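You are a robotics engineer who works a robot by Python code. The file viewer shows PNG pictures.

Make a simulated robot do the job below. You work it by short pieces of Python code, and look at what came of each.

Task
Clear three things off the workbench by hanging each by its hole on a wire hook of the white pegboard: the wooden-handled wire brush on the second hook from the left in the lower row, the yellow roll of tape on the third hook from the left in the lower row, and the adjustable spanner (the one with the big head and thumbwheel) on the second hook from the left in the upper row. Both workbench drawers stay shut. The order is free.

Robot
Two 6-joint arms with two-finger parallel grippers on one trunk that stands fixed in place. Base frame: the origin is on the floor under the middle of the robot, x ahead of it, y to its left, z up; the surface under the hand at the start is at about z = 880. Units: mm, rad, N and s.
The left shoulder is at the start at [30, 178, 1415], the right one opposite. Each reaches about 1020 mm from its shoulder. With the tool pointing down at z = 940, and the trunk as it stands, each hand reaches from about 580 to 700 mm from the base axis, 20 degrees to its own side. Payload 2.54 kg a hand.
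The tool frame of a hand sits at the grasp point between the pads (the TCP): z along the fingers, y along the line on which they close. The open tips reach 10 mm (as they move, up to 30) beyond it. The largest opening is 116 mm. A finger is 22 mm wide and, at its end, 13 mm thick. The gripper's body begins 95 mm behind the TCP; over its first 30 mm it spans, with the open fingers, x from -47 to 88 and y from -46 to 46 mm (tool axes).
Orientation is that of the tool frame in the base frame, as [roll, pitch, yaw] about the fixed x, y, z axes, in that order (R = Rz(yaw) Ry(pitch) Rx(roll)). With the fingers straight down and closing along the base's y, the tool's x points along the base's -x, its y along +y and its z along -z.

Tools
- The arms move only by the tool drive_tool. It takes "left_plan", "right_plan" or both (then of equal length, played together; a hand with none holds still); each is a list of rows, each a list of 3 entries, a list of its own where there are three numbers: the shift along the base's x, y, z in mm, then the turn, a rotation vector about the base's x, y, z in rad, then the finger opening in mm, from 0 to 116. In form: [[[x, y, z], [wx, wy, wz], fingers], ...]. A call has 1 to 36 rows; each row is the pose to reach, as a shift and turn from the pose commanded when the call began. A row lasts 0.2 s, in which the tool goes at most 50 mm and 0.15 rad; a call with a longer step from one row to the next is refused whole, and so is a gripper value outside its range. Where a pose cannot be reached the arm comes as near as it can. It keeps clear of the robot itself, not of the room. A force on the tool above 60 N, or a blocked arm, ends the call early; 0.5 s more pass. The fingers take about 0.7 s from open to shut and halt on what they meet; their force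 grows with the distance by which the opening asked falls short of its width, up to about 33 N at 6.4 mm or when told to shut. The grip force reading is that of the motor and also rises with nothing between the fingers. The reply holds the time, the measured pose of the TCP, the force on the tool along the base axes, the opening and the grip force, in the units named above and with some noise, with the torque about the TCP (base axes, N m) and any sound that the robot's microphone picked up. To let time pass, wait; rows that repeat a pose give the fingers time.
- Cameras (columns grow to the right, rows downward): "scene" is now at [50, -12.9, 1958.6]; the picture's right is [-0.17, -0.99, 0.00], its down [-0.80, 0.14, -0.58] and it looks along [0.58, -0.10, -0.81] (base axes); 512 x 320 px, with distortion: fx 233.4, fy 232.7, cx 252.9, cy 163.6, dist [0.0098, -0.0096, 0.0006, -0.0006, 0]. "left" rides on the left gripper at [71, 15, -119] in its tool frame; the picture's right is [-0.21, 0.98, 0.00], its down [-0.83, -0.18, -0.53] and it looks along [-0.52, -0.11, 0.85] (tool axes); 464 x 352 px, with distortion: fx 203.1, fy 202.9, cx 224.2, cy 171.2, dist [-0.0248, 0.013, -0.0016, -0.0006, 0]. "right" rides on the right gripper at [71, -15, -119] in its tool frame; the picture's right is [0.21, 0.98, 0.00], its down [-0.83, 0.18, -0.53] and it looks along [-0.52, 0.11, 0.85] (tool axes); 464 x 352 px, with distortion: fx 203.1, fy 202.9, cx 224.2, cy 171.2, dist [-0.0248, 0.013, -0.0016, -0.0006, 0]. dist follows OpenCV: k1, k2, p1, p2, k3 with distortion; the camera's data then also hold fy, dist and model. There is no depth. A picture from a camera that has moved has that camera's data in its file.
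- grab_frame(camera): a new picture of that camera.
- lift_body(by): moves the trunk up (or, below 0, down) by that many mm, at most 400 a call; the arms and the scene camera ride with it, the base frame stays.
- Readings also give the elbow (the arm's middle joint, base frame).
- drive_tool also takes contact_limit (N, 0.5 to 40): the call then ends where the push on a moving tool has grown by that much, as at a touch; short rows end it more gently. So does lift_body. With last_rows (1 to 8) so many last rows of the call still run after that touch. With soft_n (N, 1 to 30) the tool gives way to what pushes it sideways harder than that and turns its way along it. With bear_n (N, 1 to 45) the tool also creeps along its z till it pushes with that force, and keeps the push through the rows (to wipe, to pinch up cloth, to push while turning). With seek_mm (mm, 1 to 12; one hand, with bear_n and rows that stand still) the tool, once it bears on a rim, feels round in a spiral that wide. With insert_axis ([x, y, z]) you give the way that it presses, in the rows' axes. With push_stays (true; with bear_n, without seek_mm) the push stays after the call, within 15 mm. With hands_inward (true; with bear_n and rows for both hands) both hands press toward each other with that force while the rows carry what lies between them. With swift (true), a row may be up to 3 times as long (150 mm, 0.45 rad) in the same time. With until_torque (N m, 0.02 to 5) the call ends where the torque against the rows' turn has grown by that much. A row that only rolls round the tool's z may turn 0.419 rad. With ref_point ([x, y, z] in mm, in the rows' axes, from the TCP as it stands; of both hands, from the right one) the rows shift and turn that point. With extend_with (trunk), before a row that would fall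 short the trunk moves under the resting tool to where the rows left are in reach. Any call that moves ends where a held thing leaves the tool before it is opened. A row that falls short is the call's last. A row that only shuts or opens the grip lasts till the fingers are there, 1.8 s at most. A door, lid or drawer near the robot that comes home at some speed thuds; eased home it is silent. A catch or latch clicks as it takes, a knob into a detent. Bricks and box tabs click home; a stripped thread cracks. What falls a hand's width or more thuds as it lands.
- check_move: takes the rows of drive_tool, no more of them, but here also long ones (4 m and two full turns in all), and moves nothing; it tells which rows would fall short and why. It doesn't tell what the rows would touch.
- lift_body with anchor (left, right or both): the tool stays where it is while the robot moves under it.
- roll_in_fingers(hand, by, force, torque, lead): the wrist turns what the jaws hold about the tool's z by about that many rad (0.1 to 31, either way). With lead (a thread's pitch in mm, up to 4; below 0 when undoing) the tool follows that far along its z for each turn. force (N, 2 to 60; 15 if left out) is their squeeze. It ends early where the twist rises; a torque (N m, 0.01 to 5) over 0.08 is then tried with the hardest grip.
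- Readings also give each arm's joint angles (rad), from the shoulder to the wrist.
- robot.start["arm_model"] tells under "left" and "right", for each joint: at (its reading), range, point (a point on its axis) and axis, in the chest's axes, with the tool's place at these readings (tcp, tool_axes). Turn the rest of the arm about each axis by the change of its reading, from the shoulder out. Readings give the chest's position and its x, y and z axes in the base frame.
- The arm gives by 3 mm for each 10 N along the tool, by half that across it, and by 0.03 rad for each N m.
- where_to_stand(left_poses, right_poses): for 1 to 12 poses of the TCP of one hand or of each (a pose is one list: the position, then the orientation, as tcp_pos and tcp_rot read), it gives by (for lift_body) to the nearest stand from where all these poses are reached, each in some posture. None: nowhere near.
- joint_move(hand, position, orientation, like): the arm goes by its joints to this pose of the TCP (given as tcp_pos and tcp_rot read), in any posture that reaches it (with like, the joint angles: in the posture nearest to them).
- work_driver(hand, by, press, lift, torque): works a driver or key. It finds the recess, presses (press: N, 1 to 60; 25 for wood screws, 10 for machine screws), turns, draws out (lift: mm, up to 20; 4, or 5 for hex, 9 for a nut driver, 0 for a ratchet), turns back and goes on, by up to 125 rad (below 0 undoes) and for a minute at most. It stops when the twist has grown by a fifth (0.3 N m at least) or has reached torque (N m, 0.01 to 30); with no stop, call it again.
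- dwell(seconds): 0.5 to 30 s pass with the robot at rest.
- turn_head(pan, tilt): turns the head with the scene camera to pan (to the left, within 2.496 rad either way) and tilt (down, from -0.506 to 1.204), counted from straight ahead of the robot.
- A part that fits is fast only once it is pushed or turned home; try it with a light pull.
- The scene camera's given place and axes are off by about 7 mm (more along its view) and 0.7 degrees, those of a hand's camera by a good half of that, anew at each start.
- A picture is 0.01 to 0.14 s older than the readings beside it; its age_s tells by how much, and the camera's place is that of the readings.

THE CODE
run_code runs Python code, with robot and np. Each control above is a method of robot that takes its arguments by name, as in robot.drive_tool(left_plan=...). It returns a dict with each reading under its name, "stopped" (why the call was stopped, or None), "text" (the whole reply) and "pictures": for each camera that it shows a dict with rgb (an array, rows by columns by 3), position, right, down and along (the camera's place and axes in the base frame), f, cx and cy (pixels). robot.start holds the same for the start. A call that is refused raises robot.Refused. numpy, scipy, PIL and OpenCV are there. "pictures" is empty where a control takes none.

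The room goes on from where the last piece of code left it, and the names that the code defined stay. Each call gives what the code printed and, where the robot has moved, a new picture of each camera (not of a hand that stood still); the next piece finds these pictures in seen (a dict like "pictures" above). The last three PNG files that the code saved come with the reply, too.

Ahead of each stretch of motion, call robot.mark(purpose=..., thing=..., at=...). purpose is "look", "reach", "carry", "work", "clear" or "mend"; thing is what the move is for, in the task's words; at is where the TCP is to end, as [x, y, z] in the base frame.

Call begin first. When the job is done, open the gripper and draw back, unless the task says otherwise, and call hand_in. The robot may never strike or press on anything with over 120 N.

Request:
begin()

```text
The code runs in /workdir/runs/start0.
time_s: 0.0
left_tcp_pos: [302.2, 204.8, 1801.1]
left_tcp_rot: [3.141, -0.001, 3.139]
left_contact_force: [0.8, -0.6, 1.2]
left_ft_torque: [0.01, 0.0, 0.03]
left_grip_width: 116.0
left_gripper_force: 0.0
left_joint angles: [0.101, 0.002, 0.0, 0.545, 0.0, 1.571, -0.101]
left_elbow: [29.8, 176.2, 1768.6]
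right_tcp_pos: [418.0, -101.4, 1695.5]
right_tcp_rot: [3.141, -0.002, -3.142]
right_contact_force: [0.7, 0.6, 0.1]
right_ft_torque: [-0.01, 0.02, 0.02]
right_grip_width: 116.2
right_gripper_force: 0.0
right_joint angles: [-0.195, 0.049, 0.0, 1.009, 0.0, 1.571, 0.197]
right_elbow: [49.2, -173.8, 1769.2]
trunk travel left (down, up): [-463.0, 77.0]
chest position: [1.8, 0.1, 1414.2]
chest axes: [[1.0, -0.0004, -0.0017], [0.0004, 1.0, -0.0002], [0.0017, 0.0002, 1.0]]
head pan, tilt: [-0.173, 0.944]
at 0 s; pictures: scene, right, left
```

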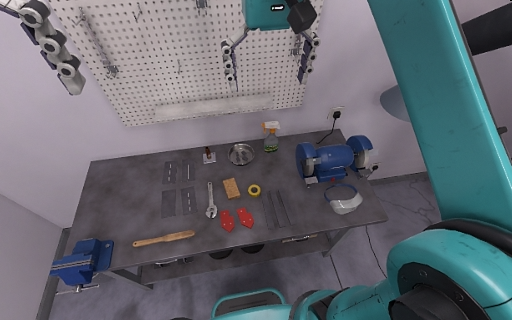

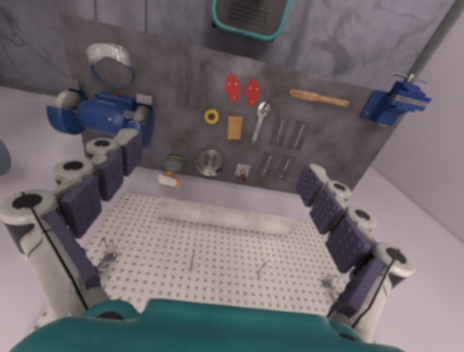

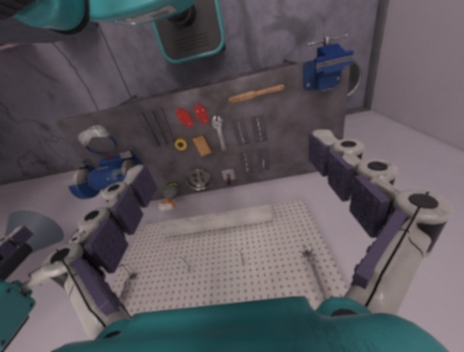

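```python
import cv2, json
from PIL import Image
S=robot.start
for k,v in S.items():
    if k!='pictures': print(k, v)
for c,p in S['pictures'].items():
    print(c,{k:v for k,v in p.items() if k!='rgb'})
def up(p,name,box=None,s=3):
    im=p['rgb'] if isinstance(p,dict) else p
    if box: im=im[box[1]:box[3],box[0]:box[2]]
    im=cv2.resize(np.ascontiguousarray(im),None,fx=s,fy=s,interpolation=cv2.INTER_CUBIC)
    Image.fromarray(im).save(name)
for c in S['pictures']: up(S['pictures'][c],c+'.png')
```

```text
stopped None
text time_s: 0.0
left_tcp_pos: [302.2, 204.8, 1801.1]
left_tcp_rot: [3.141, -0.001, 3.139]
left_contact_force: [0.8, -0.6, 1.2]
left_ft_torque: [0.01, 0.0, 0.03]
left_grip_width: 116.0
left_gripper_force: 0.0
left_joint angles: [0.101, 0.002, 0.0, 0.545, 0.0, 1.571, -0.101]
left_elbow: [29.8, 176.2, 1768.6]
right_tcp_pos: [418.0, -101.4, 1695.5]
right_tcp_rot: [3.141, -0.002, -3.142]
right_contact_force: [0.7, 0.6, 0.1]
right_ft_torque: [-0.01, 0.02, 0.02]
right_grip_width: 116.2
right_gripper_force: 0.0
right_joint angles: [-0.195, 0.049, 0.0, 1.009, 0.0, 1.571, 0.197]
right_elbow: [49.2, -173.8, 1769.2]
trunk travel left (down, up): [-463.0, 77.0]
chest position: [1.8, 0.1, 1414.2]
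chest axes: [[1.0, -0.0004, -0.0017], [0.0004, 1.0, -0.0002], [0.0017, 0.0002, 1.0]]
head pan, tilt: [-0.173, 0.944]
time_s 0.0
left_tcp_pos [302.2, 204.8, 1801.1]
left_tcp_rot [3.141, -0.001, 3.139]
left_contact_force [0.8, -0.6, 1.2]
left_ft_torque [0.01, 0.0, 0.03]
left_grip_width 116.0
left_gripper_force 0.0
left_joint angles [0.101, 0.002, 0.0, 0.545, 0.0, 1.571, -0.101]
left_elbow [29.8, 176.2, 1768.6]
right_tcp_pos [418.0, -101.4, 1695.5]
right_tcp_rot [3.141, -0.002, -3.142]
right_contact_force [0.7, 0.6, 0.1]
right_ft_torque [-0.01, 0.02, 0.02]
right_grip_width 116.2
right_gripper_force 0.0
right_joint angles [-0.195, 0.049, 0.0, 1.009, 0.0, 1.571, 0.197]
right_elbow [49.2, -173.8, 1769.2]
trunk travel left (down, up) [-463.0, 77.0]
chest position [1.8, 0.1, 1414.2]
chest axes [[1.0, -0.0004, -0.0017], [0.0004, 1.0, -0.0002], [0.0017, 0.0002, 1.0]]
head pan, tilt [-0.173, 0.944]
arm_model {'left': {'at': [0.10088, 0.00175, 0.0, 0.54472, 0.0, 1.56992, -0.1014], 'range': [[-2.25147, 2.25147], [-0.90757, 1.46608], [0.0, 0.0], [0.48869, 2.9147], [-2.86234, 2.86234], [-2.00713, 2.00713], [-3.00197, 3.00197]], 'point': [[27.9, 177.8, -162.3], [27.6, 177.8, 1.4], [27.6, 177.8, 107.5], [27.6, 177.8, 355.0], [195.4, 194.8, 634.5], [294.9, 204.8, 634.6], [295.0, 204.8, 569.6]], 'axis': [[-0.0017, -0.0002, 1.0], [0.0, 0.0, 0.0], [0.0, 0.0, 0.0], [0.0, 0.0, 0.0], [-0.9949, -0.1007, -0.0017], [-0.1007, 0.9949, 0.0], [-0.0025, -0.0003, 1.0]], 'slides': [False, False, False, False, False, False, False], 'tcp': [295.5, 204.9, 389.6], 'tool_axes': [[-1.0, 0.0005, -0.0025], [0.0005, 1.0, 0.0003], [0.0025, 0.0003, -1.0]]}, 'right': {'at': [-0.19635, 0.04817, 0.0, 1.0088, -0.00017, 1.5701, 0.1967], 'range': [[-2.25147, 2.25147], [-0.90757, 1.46608], [0.0, 0.0], [0.48869, 2.9147], [-2.86234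, 2.86234], [-2.00713, 2.00713], [-3.00197, 3.00197]], 'point': [[27.9, -178.4, -162.4], [27.6, -178.5, 1.3], [32.4, -177.5, 107.3], [43.7, -175.2, 354.5], [314.3, -121.4, 528.9], [412.4, -101.9, 529.1], [412.5, -101.9, 464.1]], 'axis': [[0.0017, 0.0002, -1.0], [0.0, 0.0, 0.0], [0.0, 0.0, 0.0], [0.0, 0.0, 0.0], [0.9808, 0.195, 0.0017], [-0.195, 0.9808, -0.0003], [0.0024, 0.0002, -1.0]], 'slides': [False, False, False, False, False, False, False], 'tcp': [413.0, -101.8, 284.1], 'tool_axes': [[-1.0, 0.0004, -0.0024], [0.0005, 1.0, 0.0002], [0.0024, 0.0002, -1.0]]}}
scene {'position': array([  50. ,  -12.9, 1958.6]), 'right': array([-1.716e-01, -9.852e-01,  5.000e-04]), 'down': array([-0.7995,  0.1389, -0.5844]), 'along': array([ 0.5756, -0.1007, -0.8115]), 'f': 233.4, 'cx': 252.9, 'cy': 163.6, 'fy': 232.7, 'dist': array([ 0.0098, -0.0096,  0.0006, -0.0006,  0.    ]), 'model': 'radial', 'age_s': 0.053}
right {'position': array([ 347.4, -117. , 1815.7]), 'right': array([-2.146e-01,  9.767e-01,  6.000e-04]), 'down': array([0.8268, 0.1813, 0.5324]), 'along': array([ 0.5199,  0.1148, -0.8465]), 'f': 203.1, 'cx': 224.2, 'cy': 171.2, 'fy': 202.9, 'dist': array([-0.0248,  0.013 , -0.0016, -0.0006,  0.    ]), 'model': 'radial', 'age_s': 0.043}
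left {'position': array([ 230.1,  221.7, 1917.3]), 'right': array([ 0.2152,  0.9766, -0.0015]), 'down': array([ 0.8266, -0.1813,  0.5329]), 'along': array([ 0.5201, -0.1159, -0.8462]), 'f': 203.1, 'cx': 224.2, 'cy': 171.2, 'fy': 202.9, 'dist': array([-0.0248,  0.013 , -0.0016, -0.0006,  0.    ]), 'model': 'radial', 'age_s': 0.024}
at 0 s; pictures: scene.png, right.png, left.png
```

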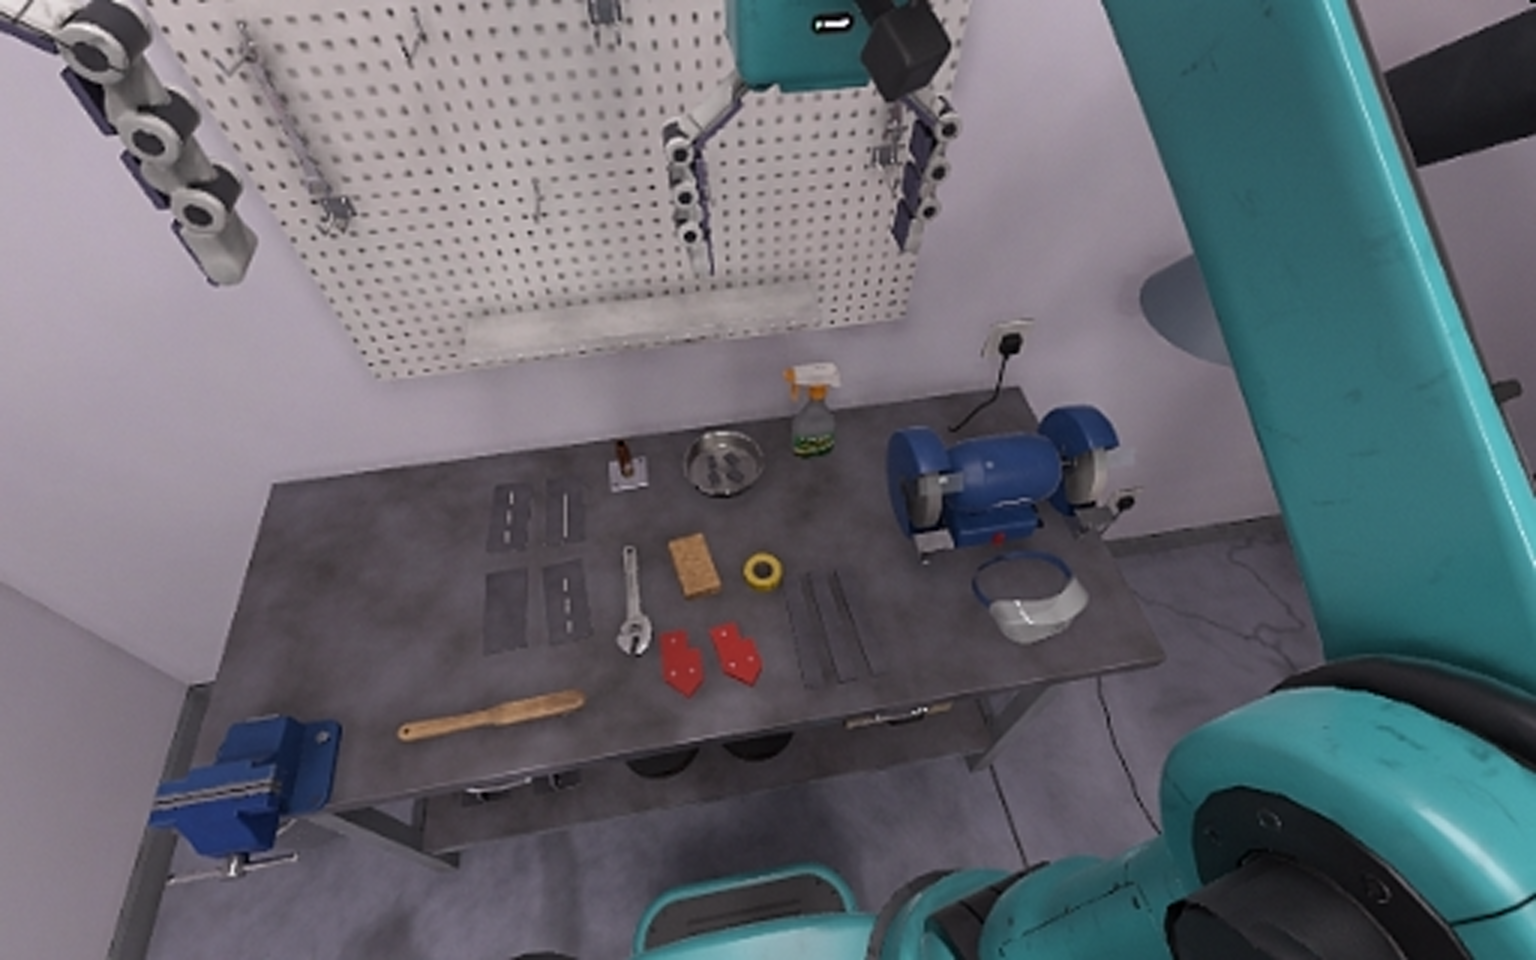

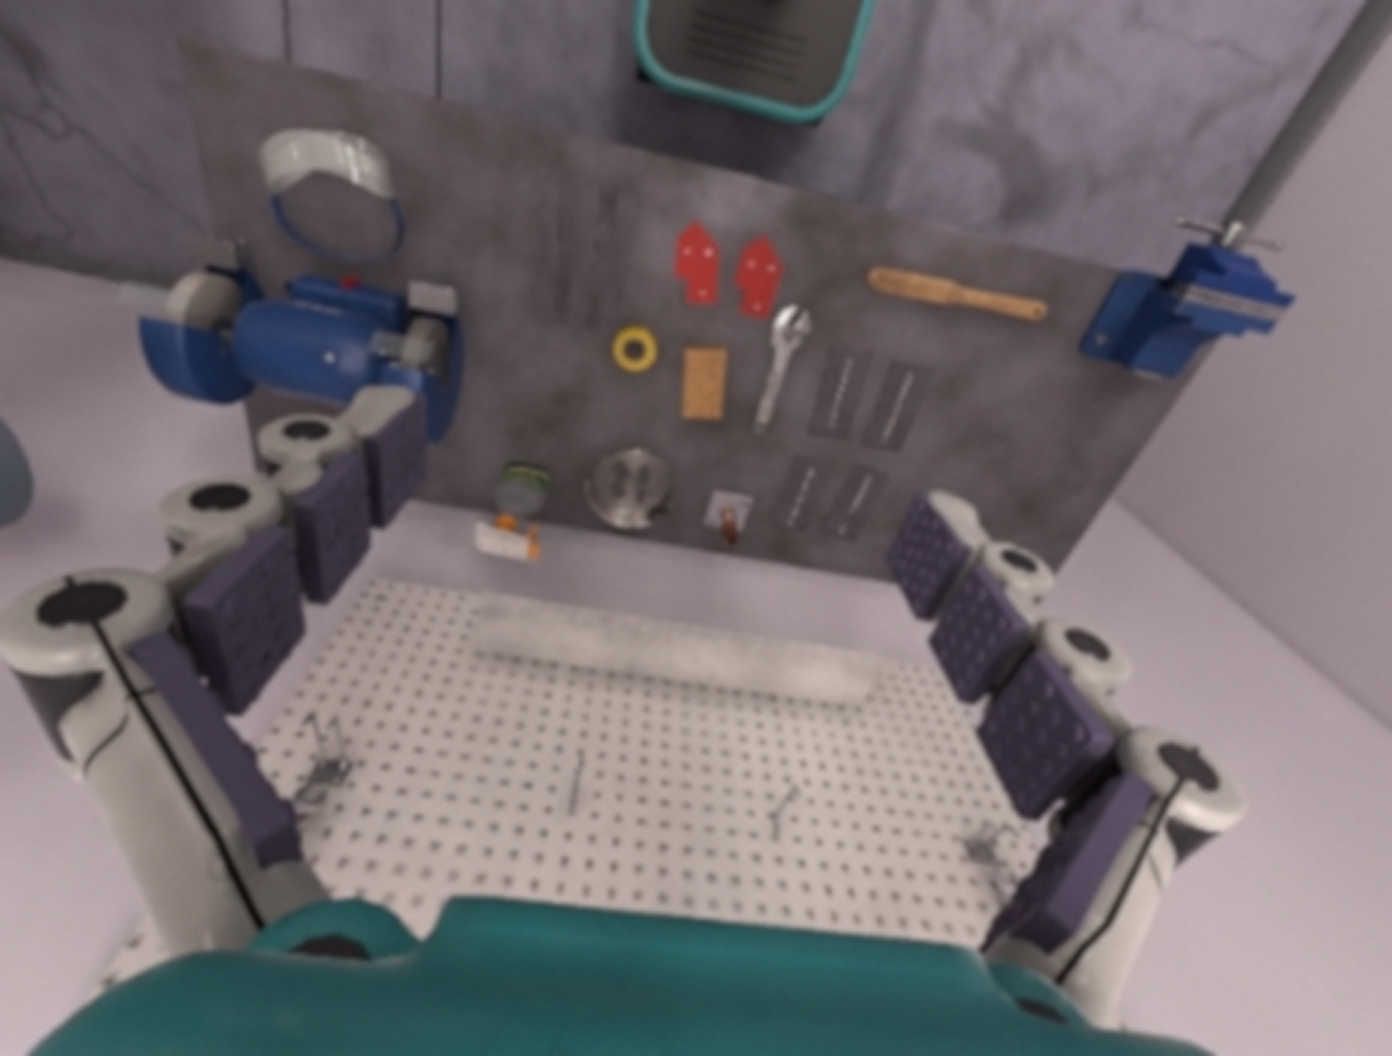

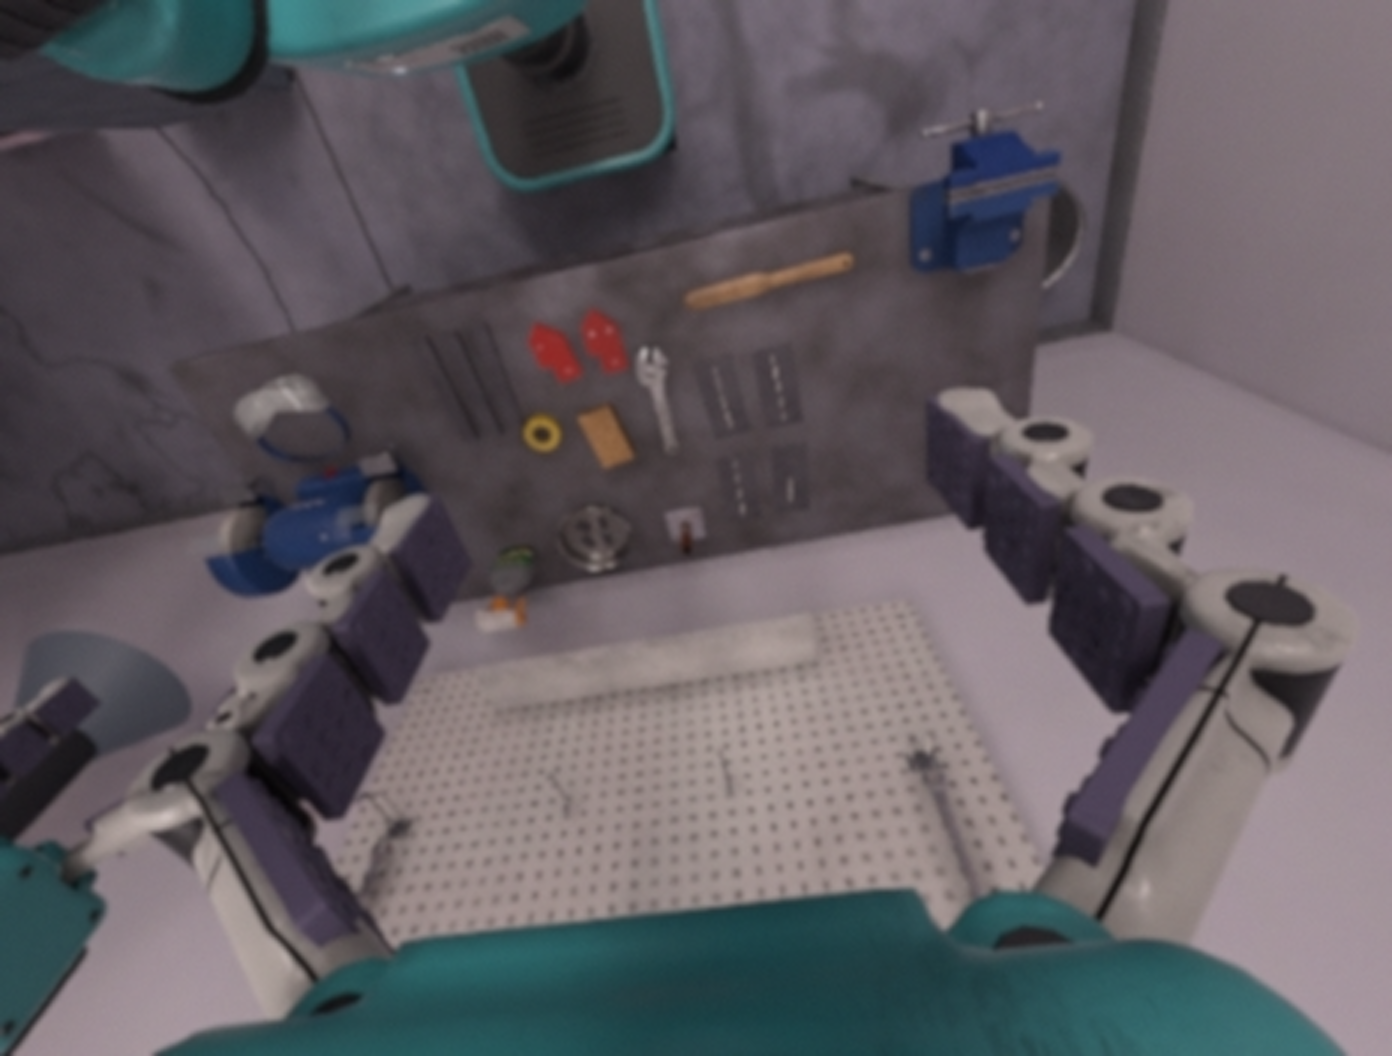

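```python
from scipy.spatial.transform import Rotation as Rot
from scipy.optimize import least_squares
np.set_printoptions(precision=3,suppress=True,linewidth=150)
def Kof(p): return np.array([[p['f'],0,p['cx']],[0,p['fy'],p['cy']],[0,0,1.]])
def Rof(p):
    M=np.array([p['right'],p['down'],p['along']]).T
    u,s,vt=np.linalg.svd(M); return u@vt
def ray(p,uv):
    n=cv2.undistortPoints(np.array([[uv]],float),Kof(p),np.array(p['dist'])).ravel()
    d=Rof(p)@np.array([n[0],n[1],1]); return np.array(p['position'],float),d/np.linalg.norm(d)
def proj(p,X):
    X=np.atleast_2d(np.array(X,float)); Xc=(X-p['position'])@Rof(p)
    uv,_=cv2.projectPoints(Xc,np.zeros(3),np.zeros(3),Kof(p),np.array(p['dist']));return uv.reshape(-1,2)
def hit(p,uv,ax,val):
    o,d=ray(p,uv); return o+d*(val-o[ax])/d[ax]
def tri(obs):
    A=np.zeros((3,3));b=np.zeros(3)
    for p,uv in obs:
        o,d=ray(p,uv);M=np.eye(3)-np.outer(d,d);A+=M;b+=M@o
    X=np.linalg.solve(A,b)
    return X,[np.round(proj(p,X)[0]-uv,1) for p,uv in obs]
def U(x,y,s=3,o=(0,0)): return ((x+.5)/s-.5+o[0],(y+.5)/s-.5+o[1])
def avg(cam,n=8):
    ps=[robot.grab_frame(camera=cam)['pictures'][cam] for i in range(n)]
    p=dict(ps[-1]); p['rgbf']=np.mean([q['rgb'].astype(float) for q in ps],0); p['rgb']=p['rgbf'].round().astype(np.uint8)
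    for k in ('position','right','down','along'): p[k]=np.mean([q[k] for q in ps],0)
    return p
s0,r0,l0=[S['pictures'][c] for c in ('scene','right','left')]
pts={'tape':[(762,570),(635,349),(541,434)],'brush hole':[(406,732),(1037,310),(845,262)],'span hole':[(629,551),(762,424),(672,447)],'span head':[(634,641),(793,320),(651,362)],
'brush end':[(584,699),(869,277),(685,301)],'board BL':[(374,380),None,(910,601)],'board BR':[(907,317),(371,579),None],'hook2 tip':[(535,221),(799,789),(723,756)],'hook2 base':[(537,180),(776,838),(731,795)]}
for k,v in pts.items():
    print(k,*tri([(p,U(*uv)) for p,uv in zip((s0,r0,l0),v) if uv]))
r=robot.grab_frame(camera='scene'); print(r['text'])
```

```text
tape [ 630.808 -115.483  907.759] [array([-0.6,  0.3]), array([-0.4,  0.1]), array([-0.3,  0.1])]
brush hole [446.351 439.311 926.36 ] [array([-0.1, -0.1]), array([-0.2,  0.7]), array([-0.3, -0.7])]
span hole [710.509 108.215 901.297] [array([-0.9,  0.5]), array([-0.4,  0.3]), array([-0.5,  0.2])]
span head [544.276 108.594 895.453] [array([-0.3,  0.2]), array([-0.2,  1. ]), array([-0.5, -0.6])]
brush end [456.189 188.096 913.291] [array([-0.5, -0.1]), array([-0.4, -0. ]), array([-0.2, -0.2])]
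board BL [ 955.621  461.82  1143.085] [array([-0.,  0.]), array([-0.,  0.])]
board BR [ 942.326 -418.64  1157.277] [array([-1.4,  0. ]), array([-1.8, -0.5])]
hook2 tip [ 893.216  136.198 1431.571] [array([-1.1,  0.6]), array([-0.8,  0.9]), array([-0.7, -0.2])]
hook2 base [ 968.176  132.834 1441.624] [array([-1.3,  1.1]), array([-0.8,  0.3]), array([-0.7,  0.8])]
taken
at 0 s; pictures: none, as the robot has not moved
```

```python
s0=avg('scene',12);r0=avg('right',12);l0=avg('left',12)
up(s0,'a.png',(120,150,300,260),8)
robot.mark(purpose='look',thing='wire hooks of the white pegboard',at=[302,205,1801])
r=robot.turn_head(pan=0.03,tilt=0.55);print(r['text'])
s1=avg('scene',12)
up(s1,'b.png')
print({k:v for k,v in s1.items() if 'rgb' not in k})
```

```text
time_s: 1.3
left_tcp_pos: [301.7, 204.9, 1801.4]
left_tcp_rot: [3.141, -0.001, 3.139]
left_contact_force: [0.3, 0.4, -0.1]
left_ft_torque: [-0.03, -0.01, 0.0]
left_grip_width: 116.0
left_gripper_force: 0.1
left_joint angles: [0.101, 0.003, 0.0, 0.543, 0.0, 1.571, -0.103]
left_elbow: [29.8, 176.2, 1768.6]
right_tcp_pos: [418.1, -101.0, 1695.8]
right_tcp_rot: [3.141, -0.002, -3.142]
right_contact_force: [-0.4, 1.2, 0.0]
right_ft_torque: [0.0, 0.0, -0.02]
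right_grip_width: 116.2
right_gripper_force: 0.1
right_joint angles: [-0.197, 0.051, 0.0, 1.007, 0.0, 1.571, 0.197]
right_elbow: [49.2, -173.8, 1769.2]
trunk travel left (down, up): [-463.0, 77.0]
chest position: [1.8, 0.1, 1414.2]
chest axes: [[1.0, 0.0, -0.0017], [0.0, 1.0, -0.0002], [0.0017, 0.0002, 1.0]]
head pan, tilt: [0.03, 0.552]
{'position': array([  70. ,    3.3, 1993.3]), 'right': array([ 0.029, -1.   ,  0.   ]), 'down': array([-0.525, -0.016, -0.851]), 'along': array([ 0.851,  0.025, -0.525]), 'f': 233.4, 'cx': 252.9, 'cy': 163.6, 'fy': 232.7, 'dist': array([ 0.01 , -0.01 ,  0.001, -0.001,  0.   ]), 'model': 'radial', 'age_s': 0.046}
at 1 s; pictures: scene, a.png, b.png
```

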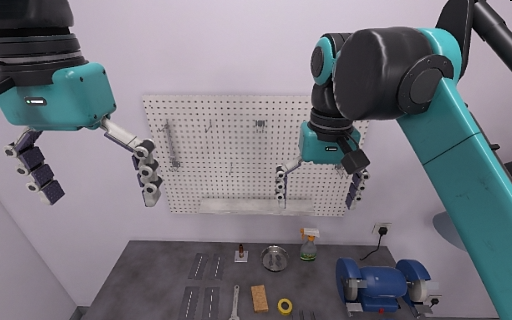

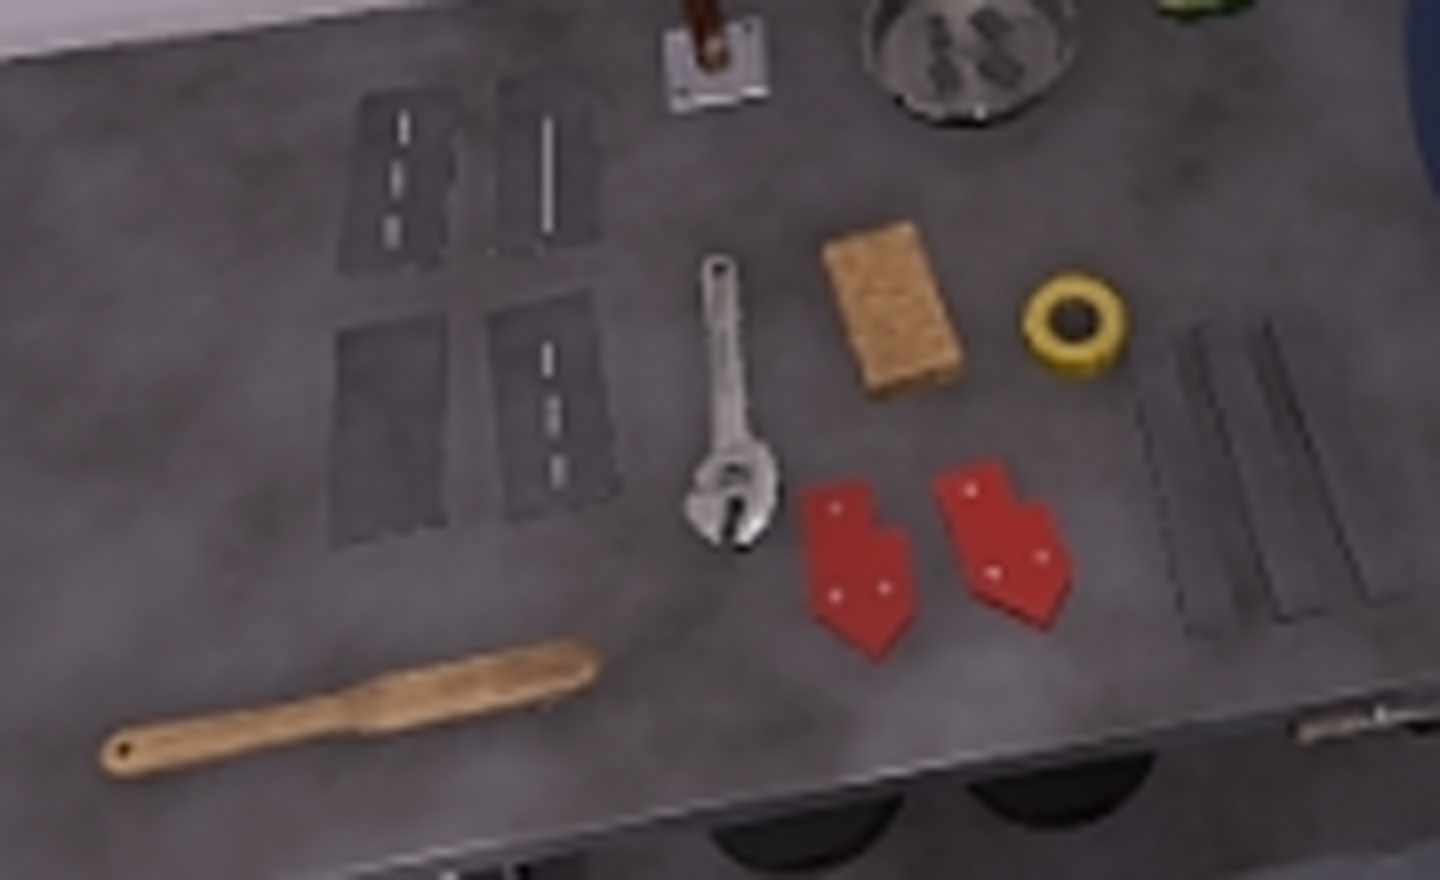

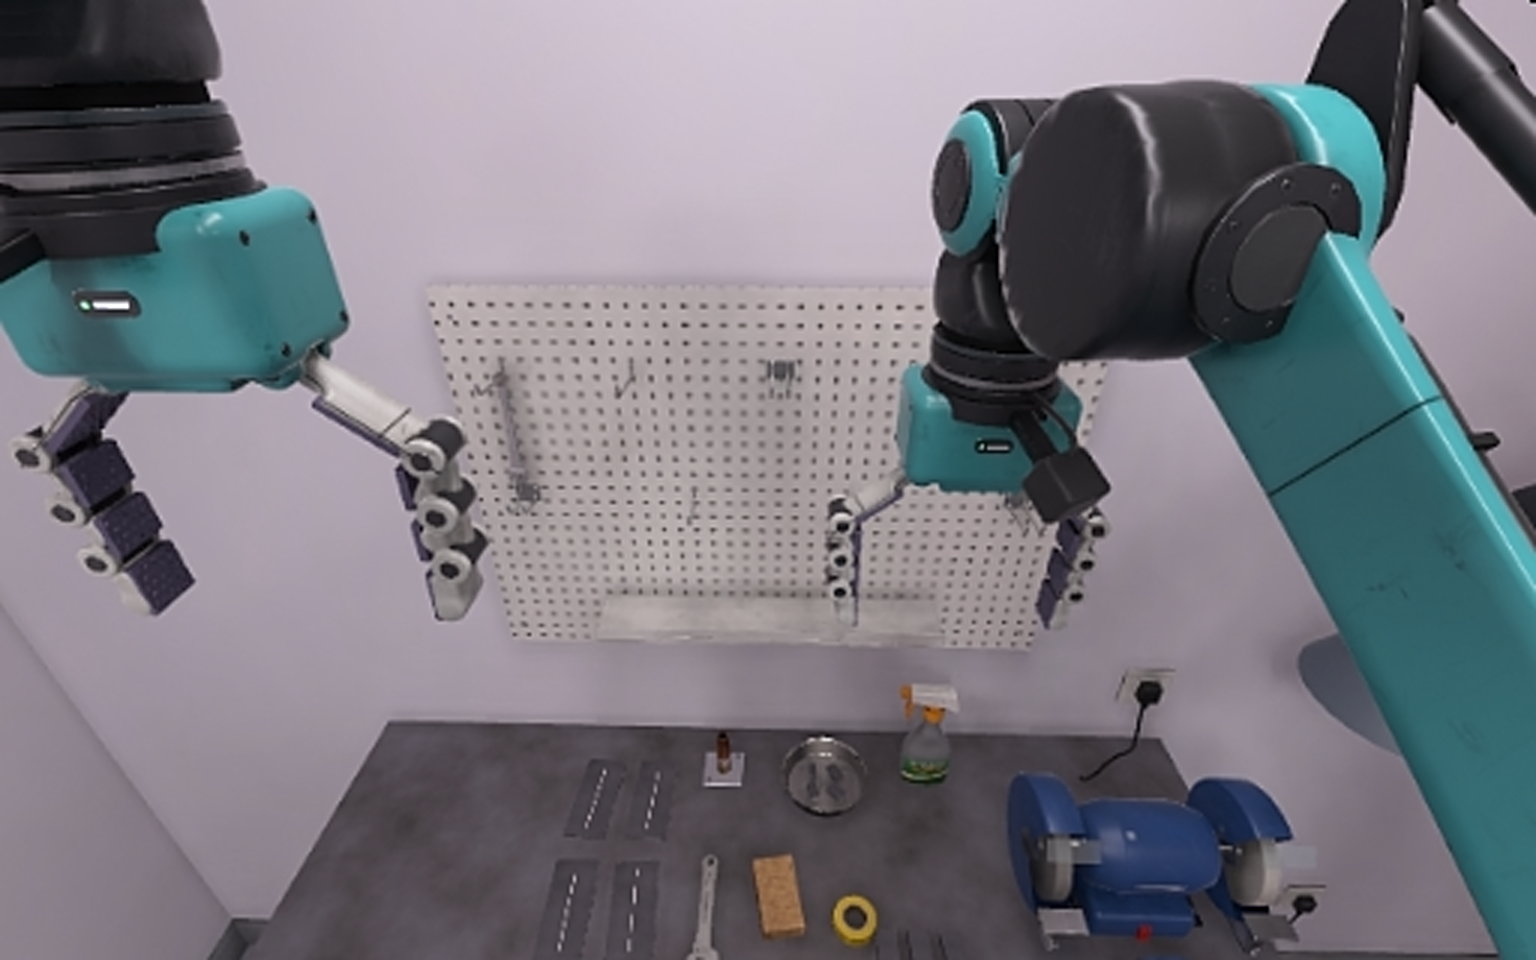

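```python
up(s1,'a.png',(135,100,295,200),9)
up(s0,'b.png',(55,0,235,100),8)
up(r0,'c.png',(70,190,370,330),5)
for k,(p,uv) in {'u1':(s1,(502,360)),'u2':(s1,(632,362)),'clip':(s1,(781,370)),'l0':(s1,(527,492)),'l1':(s1,(695,490)),'l2':(r0,(572,813)),'l3':(r0,(333,770)),'l1r':(r0,(776,838))}.items():
    print(k,hit(p,U(*uv),0,958))
```

```text
u1 [ 958.     377.05  1648.454]
u2 [ 958.     201.143 1647.752]
clip [ 958.       0.779 1638.771]
l0 [ 958.     380.018 1438.528]
l1 [ 958.     126.051 1446.626]
l2 [ 958.     -91.356 1446.336]
l3 [ 958.    -338.178 1433.588]
l1r [ 958.    131.84 1446.28]
at 1 s; pictures: a.png, b.png, c.png
```

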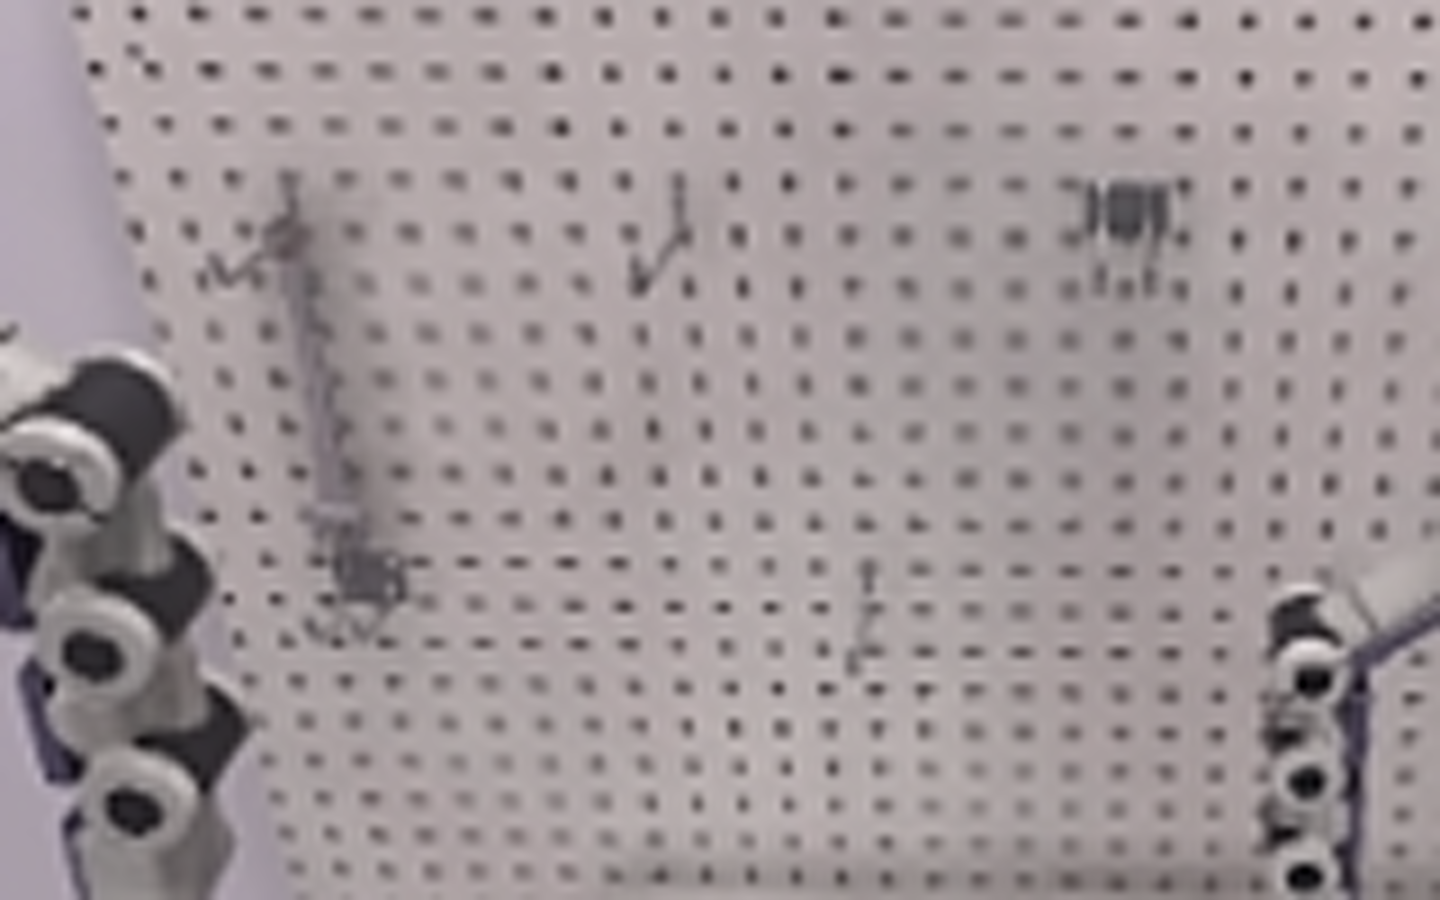

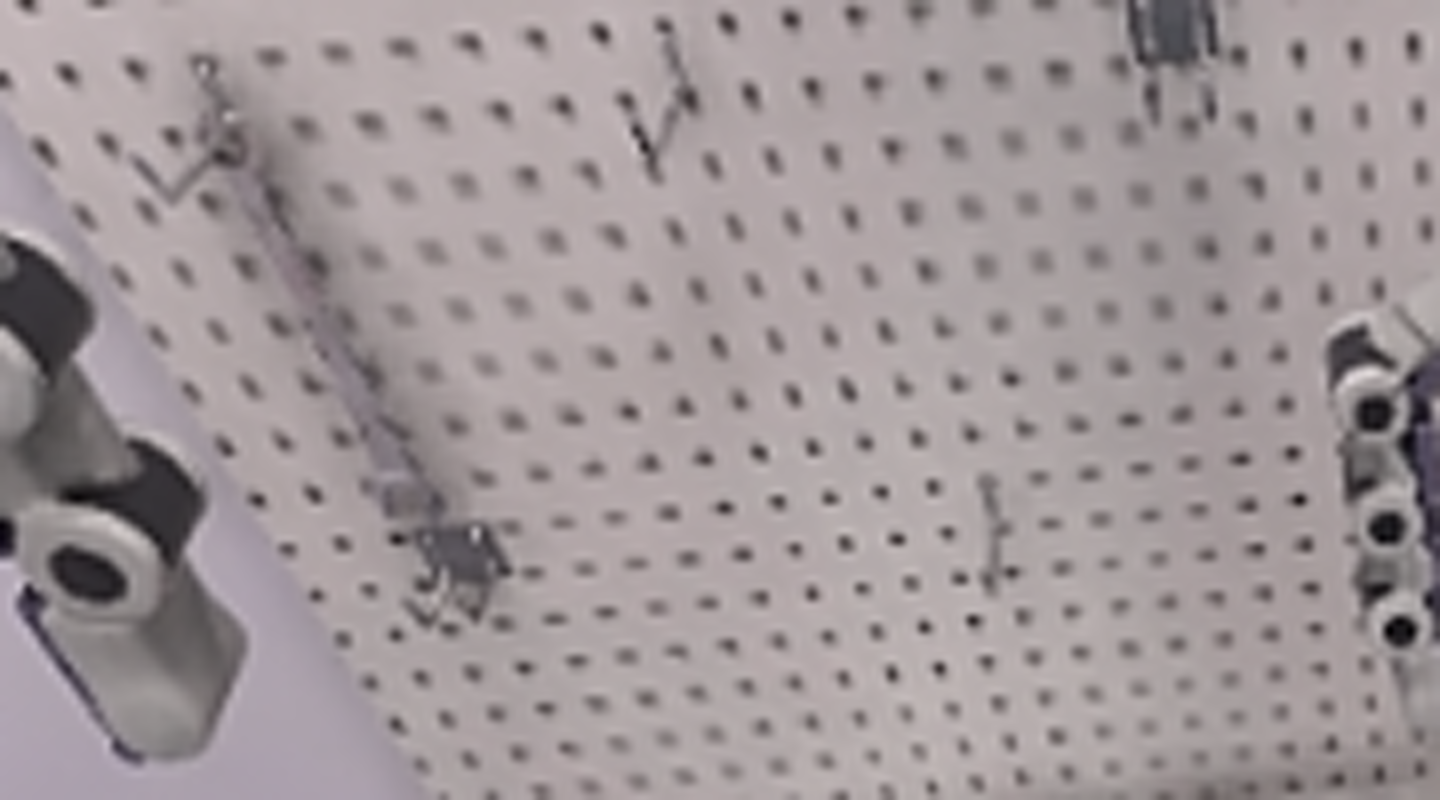

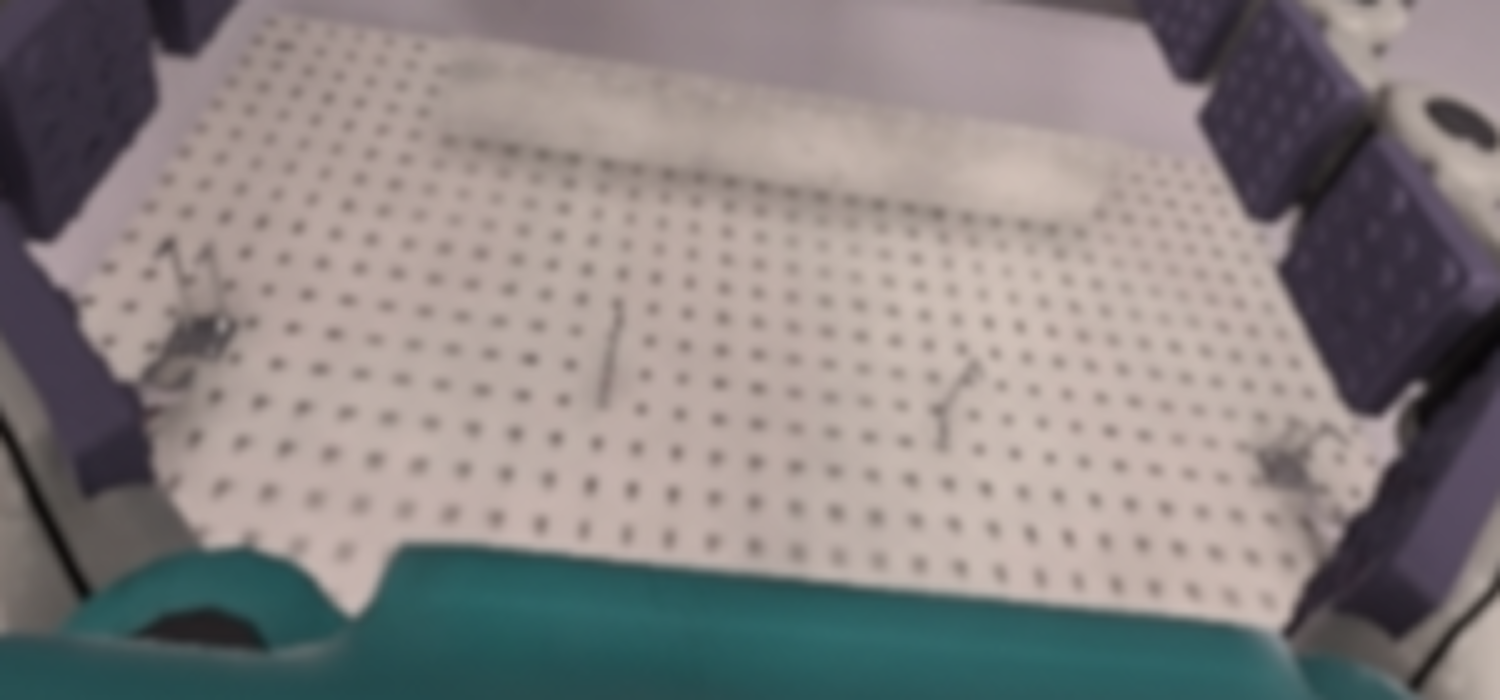

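```python
def Rx(a): return Rot.from_rotvec([a,0,0]).as_matrix()
def Ry(a): return Rot.from_rotvec([0,a,0]).as_matrix()
def Rz(a): return Rot.from_rotvec([0,0,a]).as_matrix()
D=np.diag([-1.,1,-1]); rad=np.radians
def rpy(R): return Rot.from_matrix(R).as_euler('xyz')
def fromrpy(e): return Rot.from_euler('xyz',e).as_matrix()
def fwd(pitch,yaw=0,roll=0): return Rz(rad(yaw))@Ry(rad(pitch-90))@D@Rz(rad(roll))
def ik(hand,p,R,sz):
    sh=np.array([29.5,178 if hand=='left' else -178,sz]); w=np.array(p)-245*R[:,2]-sh
    q1=np.arctan2(w[1],w[0]); r=np.hypot(w[0],w[1])-100; d=np.hypot(r,w[2]); a,b=353.6,326.4
    if d>a+b: return np.array([q1,np.nan,np.nan,0,0,0,d])
    t=np.arctan2(r,w[2]); q2=t-np.arccos((a*a+d*d-b*b)/(2*a*d)); q4=t+np.arccos((b*b+d*d-a*a)/(2*b*d))
    M=Rz(-q1)@R@fwd(0).T
    e=Rot.from_matrix(M).as_euler('XYX')
    return np.array([q1 if hand=='left' else -q1,q2,q4,-e[0],e[1],e[2]*(-1 if hand=='left' else 1),d])
print(ik('left',S['left_tcp_pos'],fromrpy(S['left_tcp_rot']),1415.5),ik('right',S['right_tcp_pos'],fromrpy(S['right_tcp_rot']),1415.5))
Lp={'brush':([450,320,930],Rz(rad(90))@D),'brush tilt':([450,320,930],Rz(rad(90))@Ry(rad(12))@D),'span':([600,108,911],D),'bh1':([820,128,1340],fwd(40)),'bh2':([900,128,1300],fwd(12)),'sh1':([800,201,1590],fwd(45)),'sh2':([890,201,1520],fwd(10))}
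Rp={'tape':([632,-116,912],D),'th':([900,-95,1420],fwd(15)),'th0':([840,-95,1440],fwd(20))}
for h,P in (('left',Lp),('right',Rp)):
    for k,(p,R) in P.items():
        print(k,ik(h,p,R,1240),robot.where_to_stand(**{h+'_poses':[list(map(float,p))+list(rpy(R))]})['text'])
for z in (880,890,900,910):
  print(z,[hit(s0,U(x,y,8,(120,150)),2,z) for x,y in [(1074,319),(123,750),(600,662),(718,268),(735,550)]])
```

```text
[  0.097   0.005   0.557  -0.001   1.572  -0.1   654.23 ] [ -0.194   0.054   1.016  -0.001   1.573   0.194 602.907]
brush [  0.326   0.793   2.856  -0.      1.571   1.245 349.919] by: -200.0
brush tilt [  0.43    0.827   2.822   0.191   1.658   1.149 369.412] by: -200.0
span [ -0.122   1.002   2.569  -0.      1.571   0.122 482.152] by: -100.0
bh1 [ -0.083   0.54    1.712  -0.098   0.702   0.128 566.754] by: 0.0
bh2 [ -0.079   0.752   2.039  -0.356   0.224   0.364 544.259] by: 0.0
sh1 [  0.038     nan     nan   0.      0.      0.    722.141] by: 0.0
sh2 [  0.037   0.582   1.487   0.207   0.178  -0.211 611.612] by: 0.0
tape [ -0.103   1.05    2.486   0.      1.571   0.103 512.448] by: -100.0
th [ -0.13    0.654   1.685   0.451   0.292   0.468 591.65 ] by: 0.0
th0 [ -0.142   0.474   1.666   0.371   0.376   0.396 562.949] by: 0.0
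880 [array([ 648.427, -122.596,  880.   ]), array([465.202, 459.399, 880.   ]), array([469.753, 190.946, 880.   ]), array([727.996, 105.868, 880.   ]), array([525.611, 108.361, 880.   ])]
890 [array([ 642.879, -121.579,  890.   ]), array([461.352, 455.02 , 890.   ]), array([465.861, 189.056, 890.   ]), array([721.71 , 104.767, 890.   ]), array([521.201, 107.236, 890.   ])]
900 [array([ 637.331, -120.562,  900.   ]), array([457.503, 450.641, 900.   ]), array([461.969, 187.167, 900.   ]), array([715.424, 103.666, 900.   ]), array([516.792, 106.112, 900.   ])]
910 [array([ 631.782, -119.545,  910.   ]), array([453.654, 446.262, 910.   ]), array([458.078, 185.277, 910.   ]), array([709.138, 102.565, 910.   ]), array([512.382, 104.988, 910.   ])]
at 1 s; pictures: scene
```

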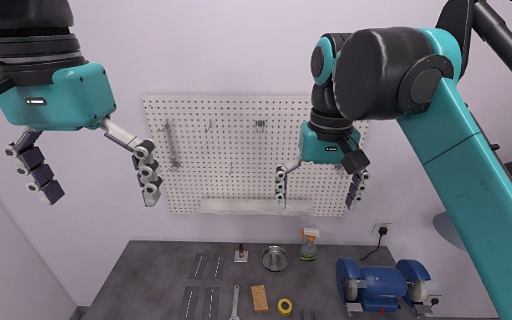

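```python
from scipy import ndimage as ndi
def gray(p): return (p['rgbf'] if 'rgbf' in p else p['rgb'].astype(float)).mean(2)
def blobs(p,sig=1.0,thr=0.015):
    g=np.log(gray(p)+10); d=ndi.gaussian_filter(g,sig*2)-ndi.gaussian_filter(g,sig)
    m=(d==ndi.maximum_filter(d,3))&(d>thr); m[:3]=0;m[-3:]=0;m[:,:3]=0;m[:,-3:]=0
    rgb=ndi.gaussian_filter(p['rgb'].astype(float),(sig*3,sig*3,0))
    m&=(rgb[...,0]>95)&(rgb[...,0]>=rgb[...,2]-4)
    out=[]
    for y,x in zip(*np.nonzero(m)):
        gx=(d[y,x+1]-d[y,x-1])/2;gy=(d[y+1,x]-d[y-1,x])/2
        hxy=(d[y+1,x+1]+d[y-1,x-1]-d[y+1,x-1]-d[y-1,x+1])/4
        H=np.array([[d[y,x+1]+d[y,x-1]-2*d[y,x],hxy],[hxy,d[y+1,x]+d[y-1,x]-2*d[y,x]]])
        ev=np.linalg.eigvalsh(-H)
        if ev[0]<=0 or ev[1]/ev[0]>5: continue
        s=-np.linalg.solve(H,[gx,gy])
        if np.abs(s).max()<1: out.append([x+s[0],y+s[1]])
    return np.array(out)
# board: node (0,0)= top hole of lower hook 2; i to the left, j up
B=np.array([958,127,1446.5,0,25.1])
def node(ij,B):
    ij=np.atleast_2d(ij).astype(float)
    return B[:3]+B[4]*(ij[:,:1]*np.array([-np.sin(B[3]),np.cos(B[3]),0])+ij[:,1:]*np.array([0,0,1.]))
def corr(p,e):
    q=dict(p);R=Rof(p);q['position']=np.array(p['position'])+R@e[:3];R=R@Rot.from_rotvec(e[3:6]).as_matrix()
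    q['right'],q['down'],q['along']=R.T;return q
def rect(p,name=None,x=958,s=1.6):
    ys=np.arange(500,-450,-1/s);zs=np.arange(1760,1130,-1/s);Y,Z=np.meshgrid(ys,zs)
    uv=fproj(p,np.c_[np.full(Y.size,x),Y.ravel(),Z.ravel()]).reshape(*Y.shape,2).astype(np.float32)
    im=cv2.remap(p['rgb'],uv[...,0],uv[...,1],cv2.INTER_CUBIC)
    if name: Image.fromarray(im).save(name)
    return im
def fproj(p,X):
    Xc=(np.atleast_2d(X)-p['position'])@Rof(p);x=Xc[:,0]/Xc[:,2];y=Xc[:,1]/Xc[:,2];k1,k2,p1,p2,_=p['dist'];r2=x*x+y*y;f=1+k1*r2+k2*r2*r2
    return np.c_[p['f']*(x*f+2*p1*x*y+p2*(r2+2*x*x))+p['cx'],p['fy']*(y*f+p1*(r2+2*y*y)+2*p2*x*y)+p['cy']]
proj=fproj
rect(s1,'a.png');rect(r0,'b.png');rect(l0,'c.png')
```

```text
at 1 s; pictures: a.png, b.png, c.png
```

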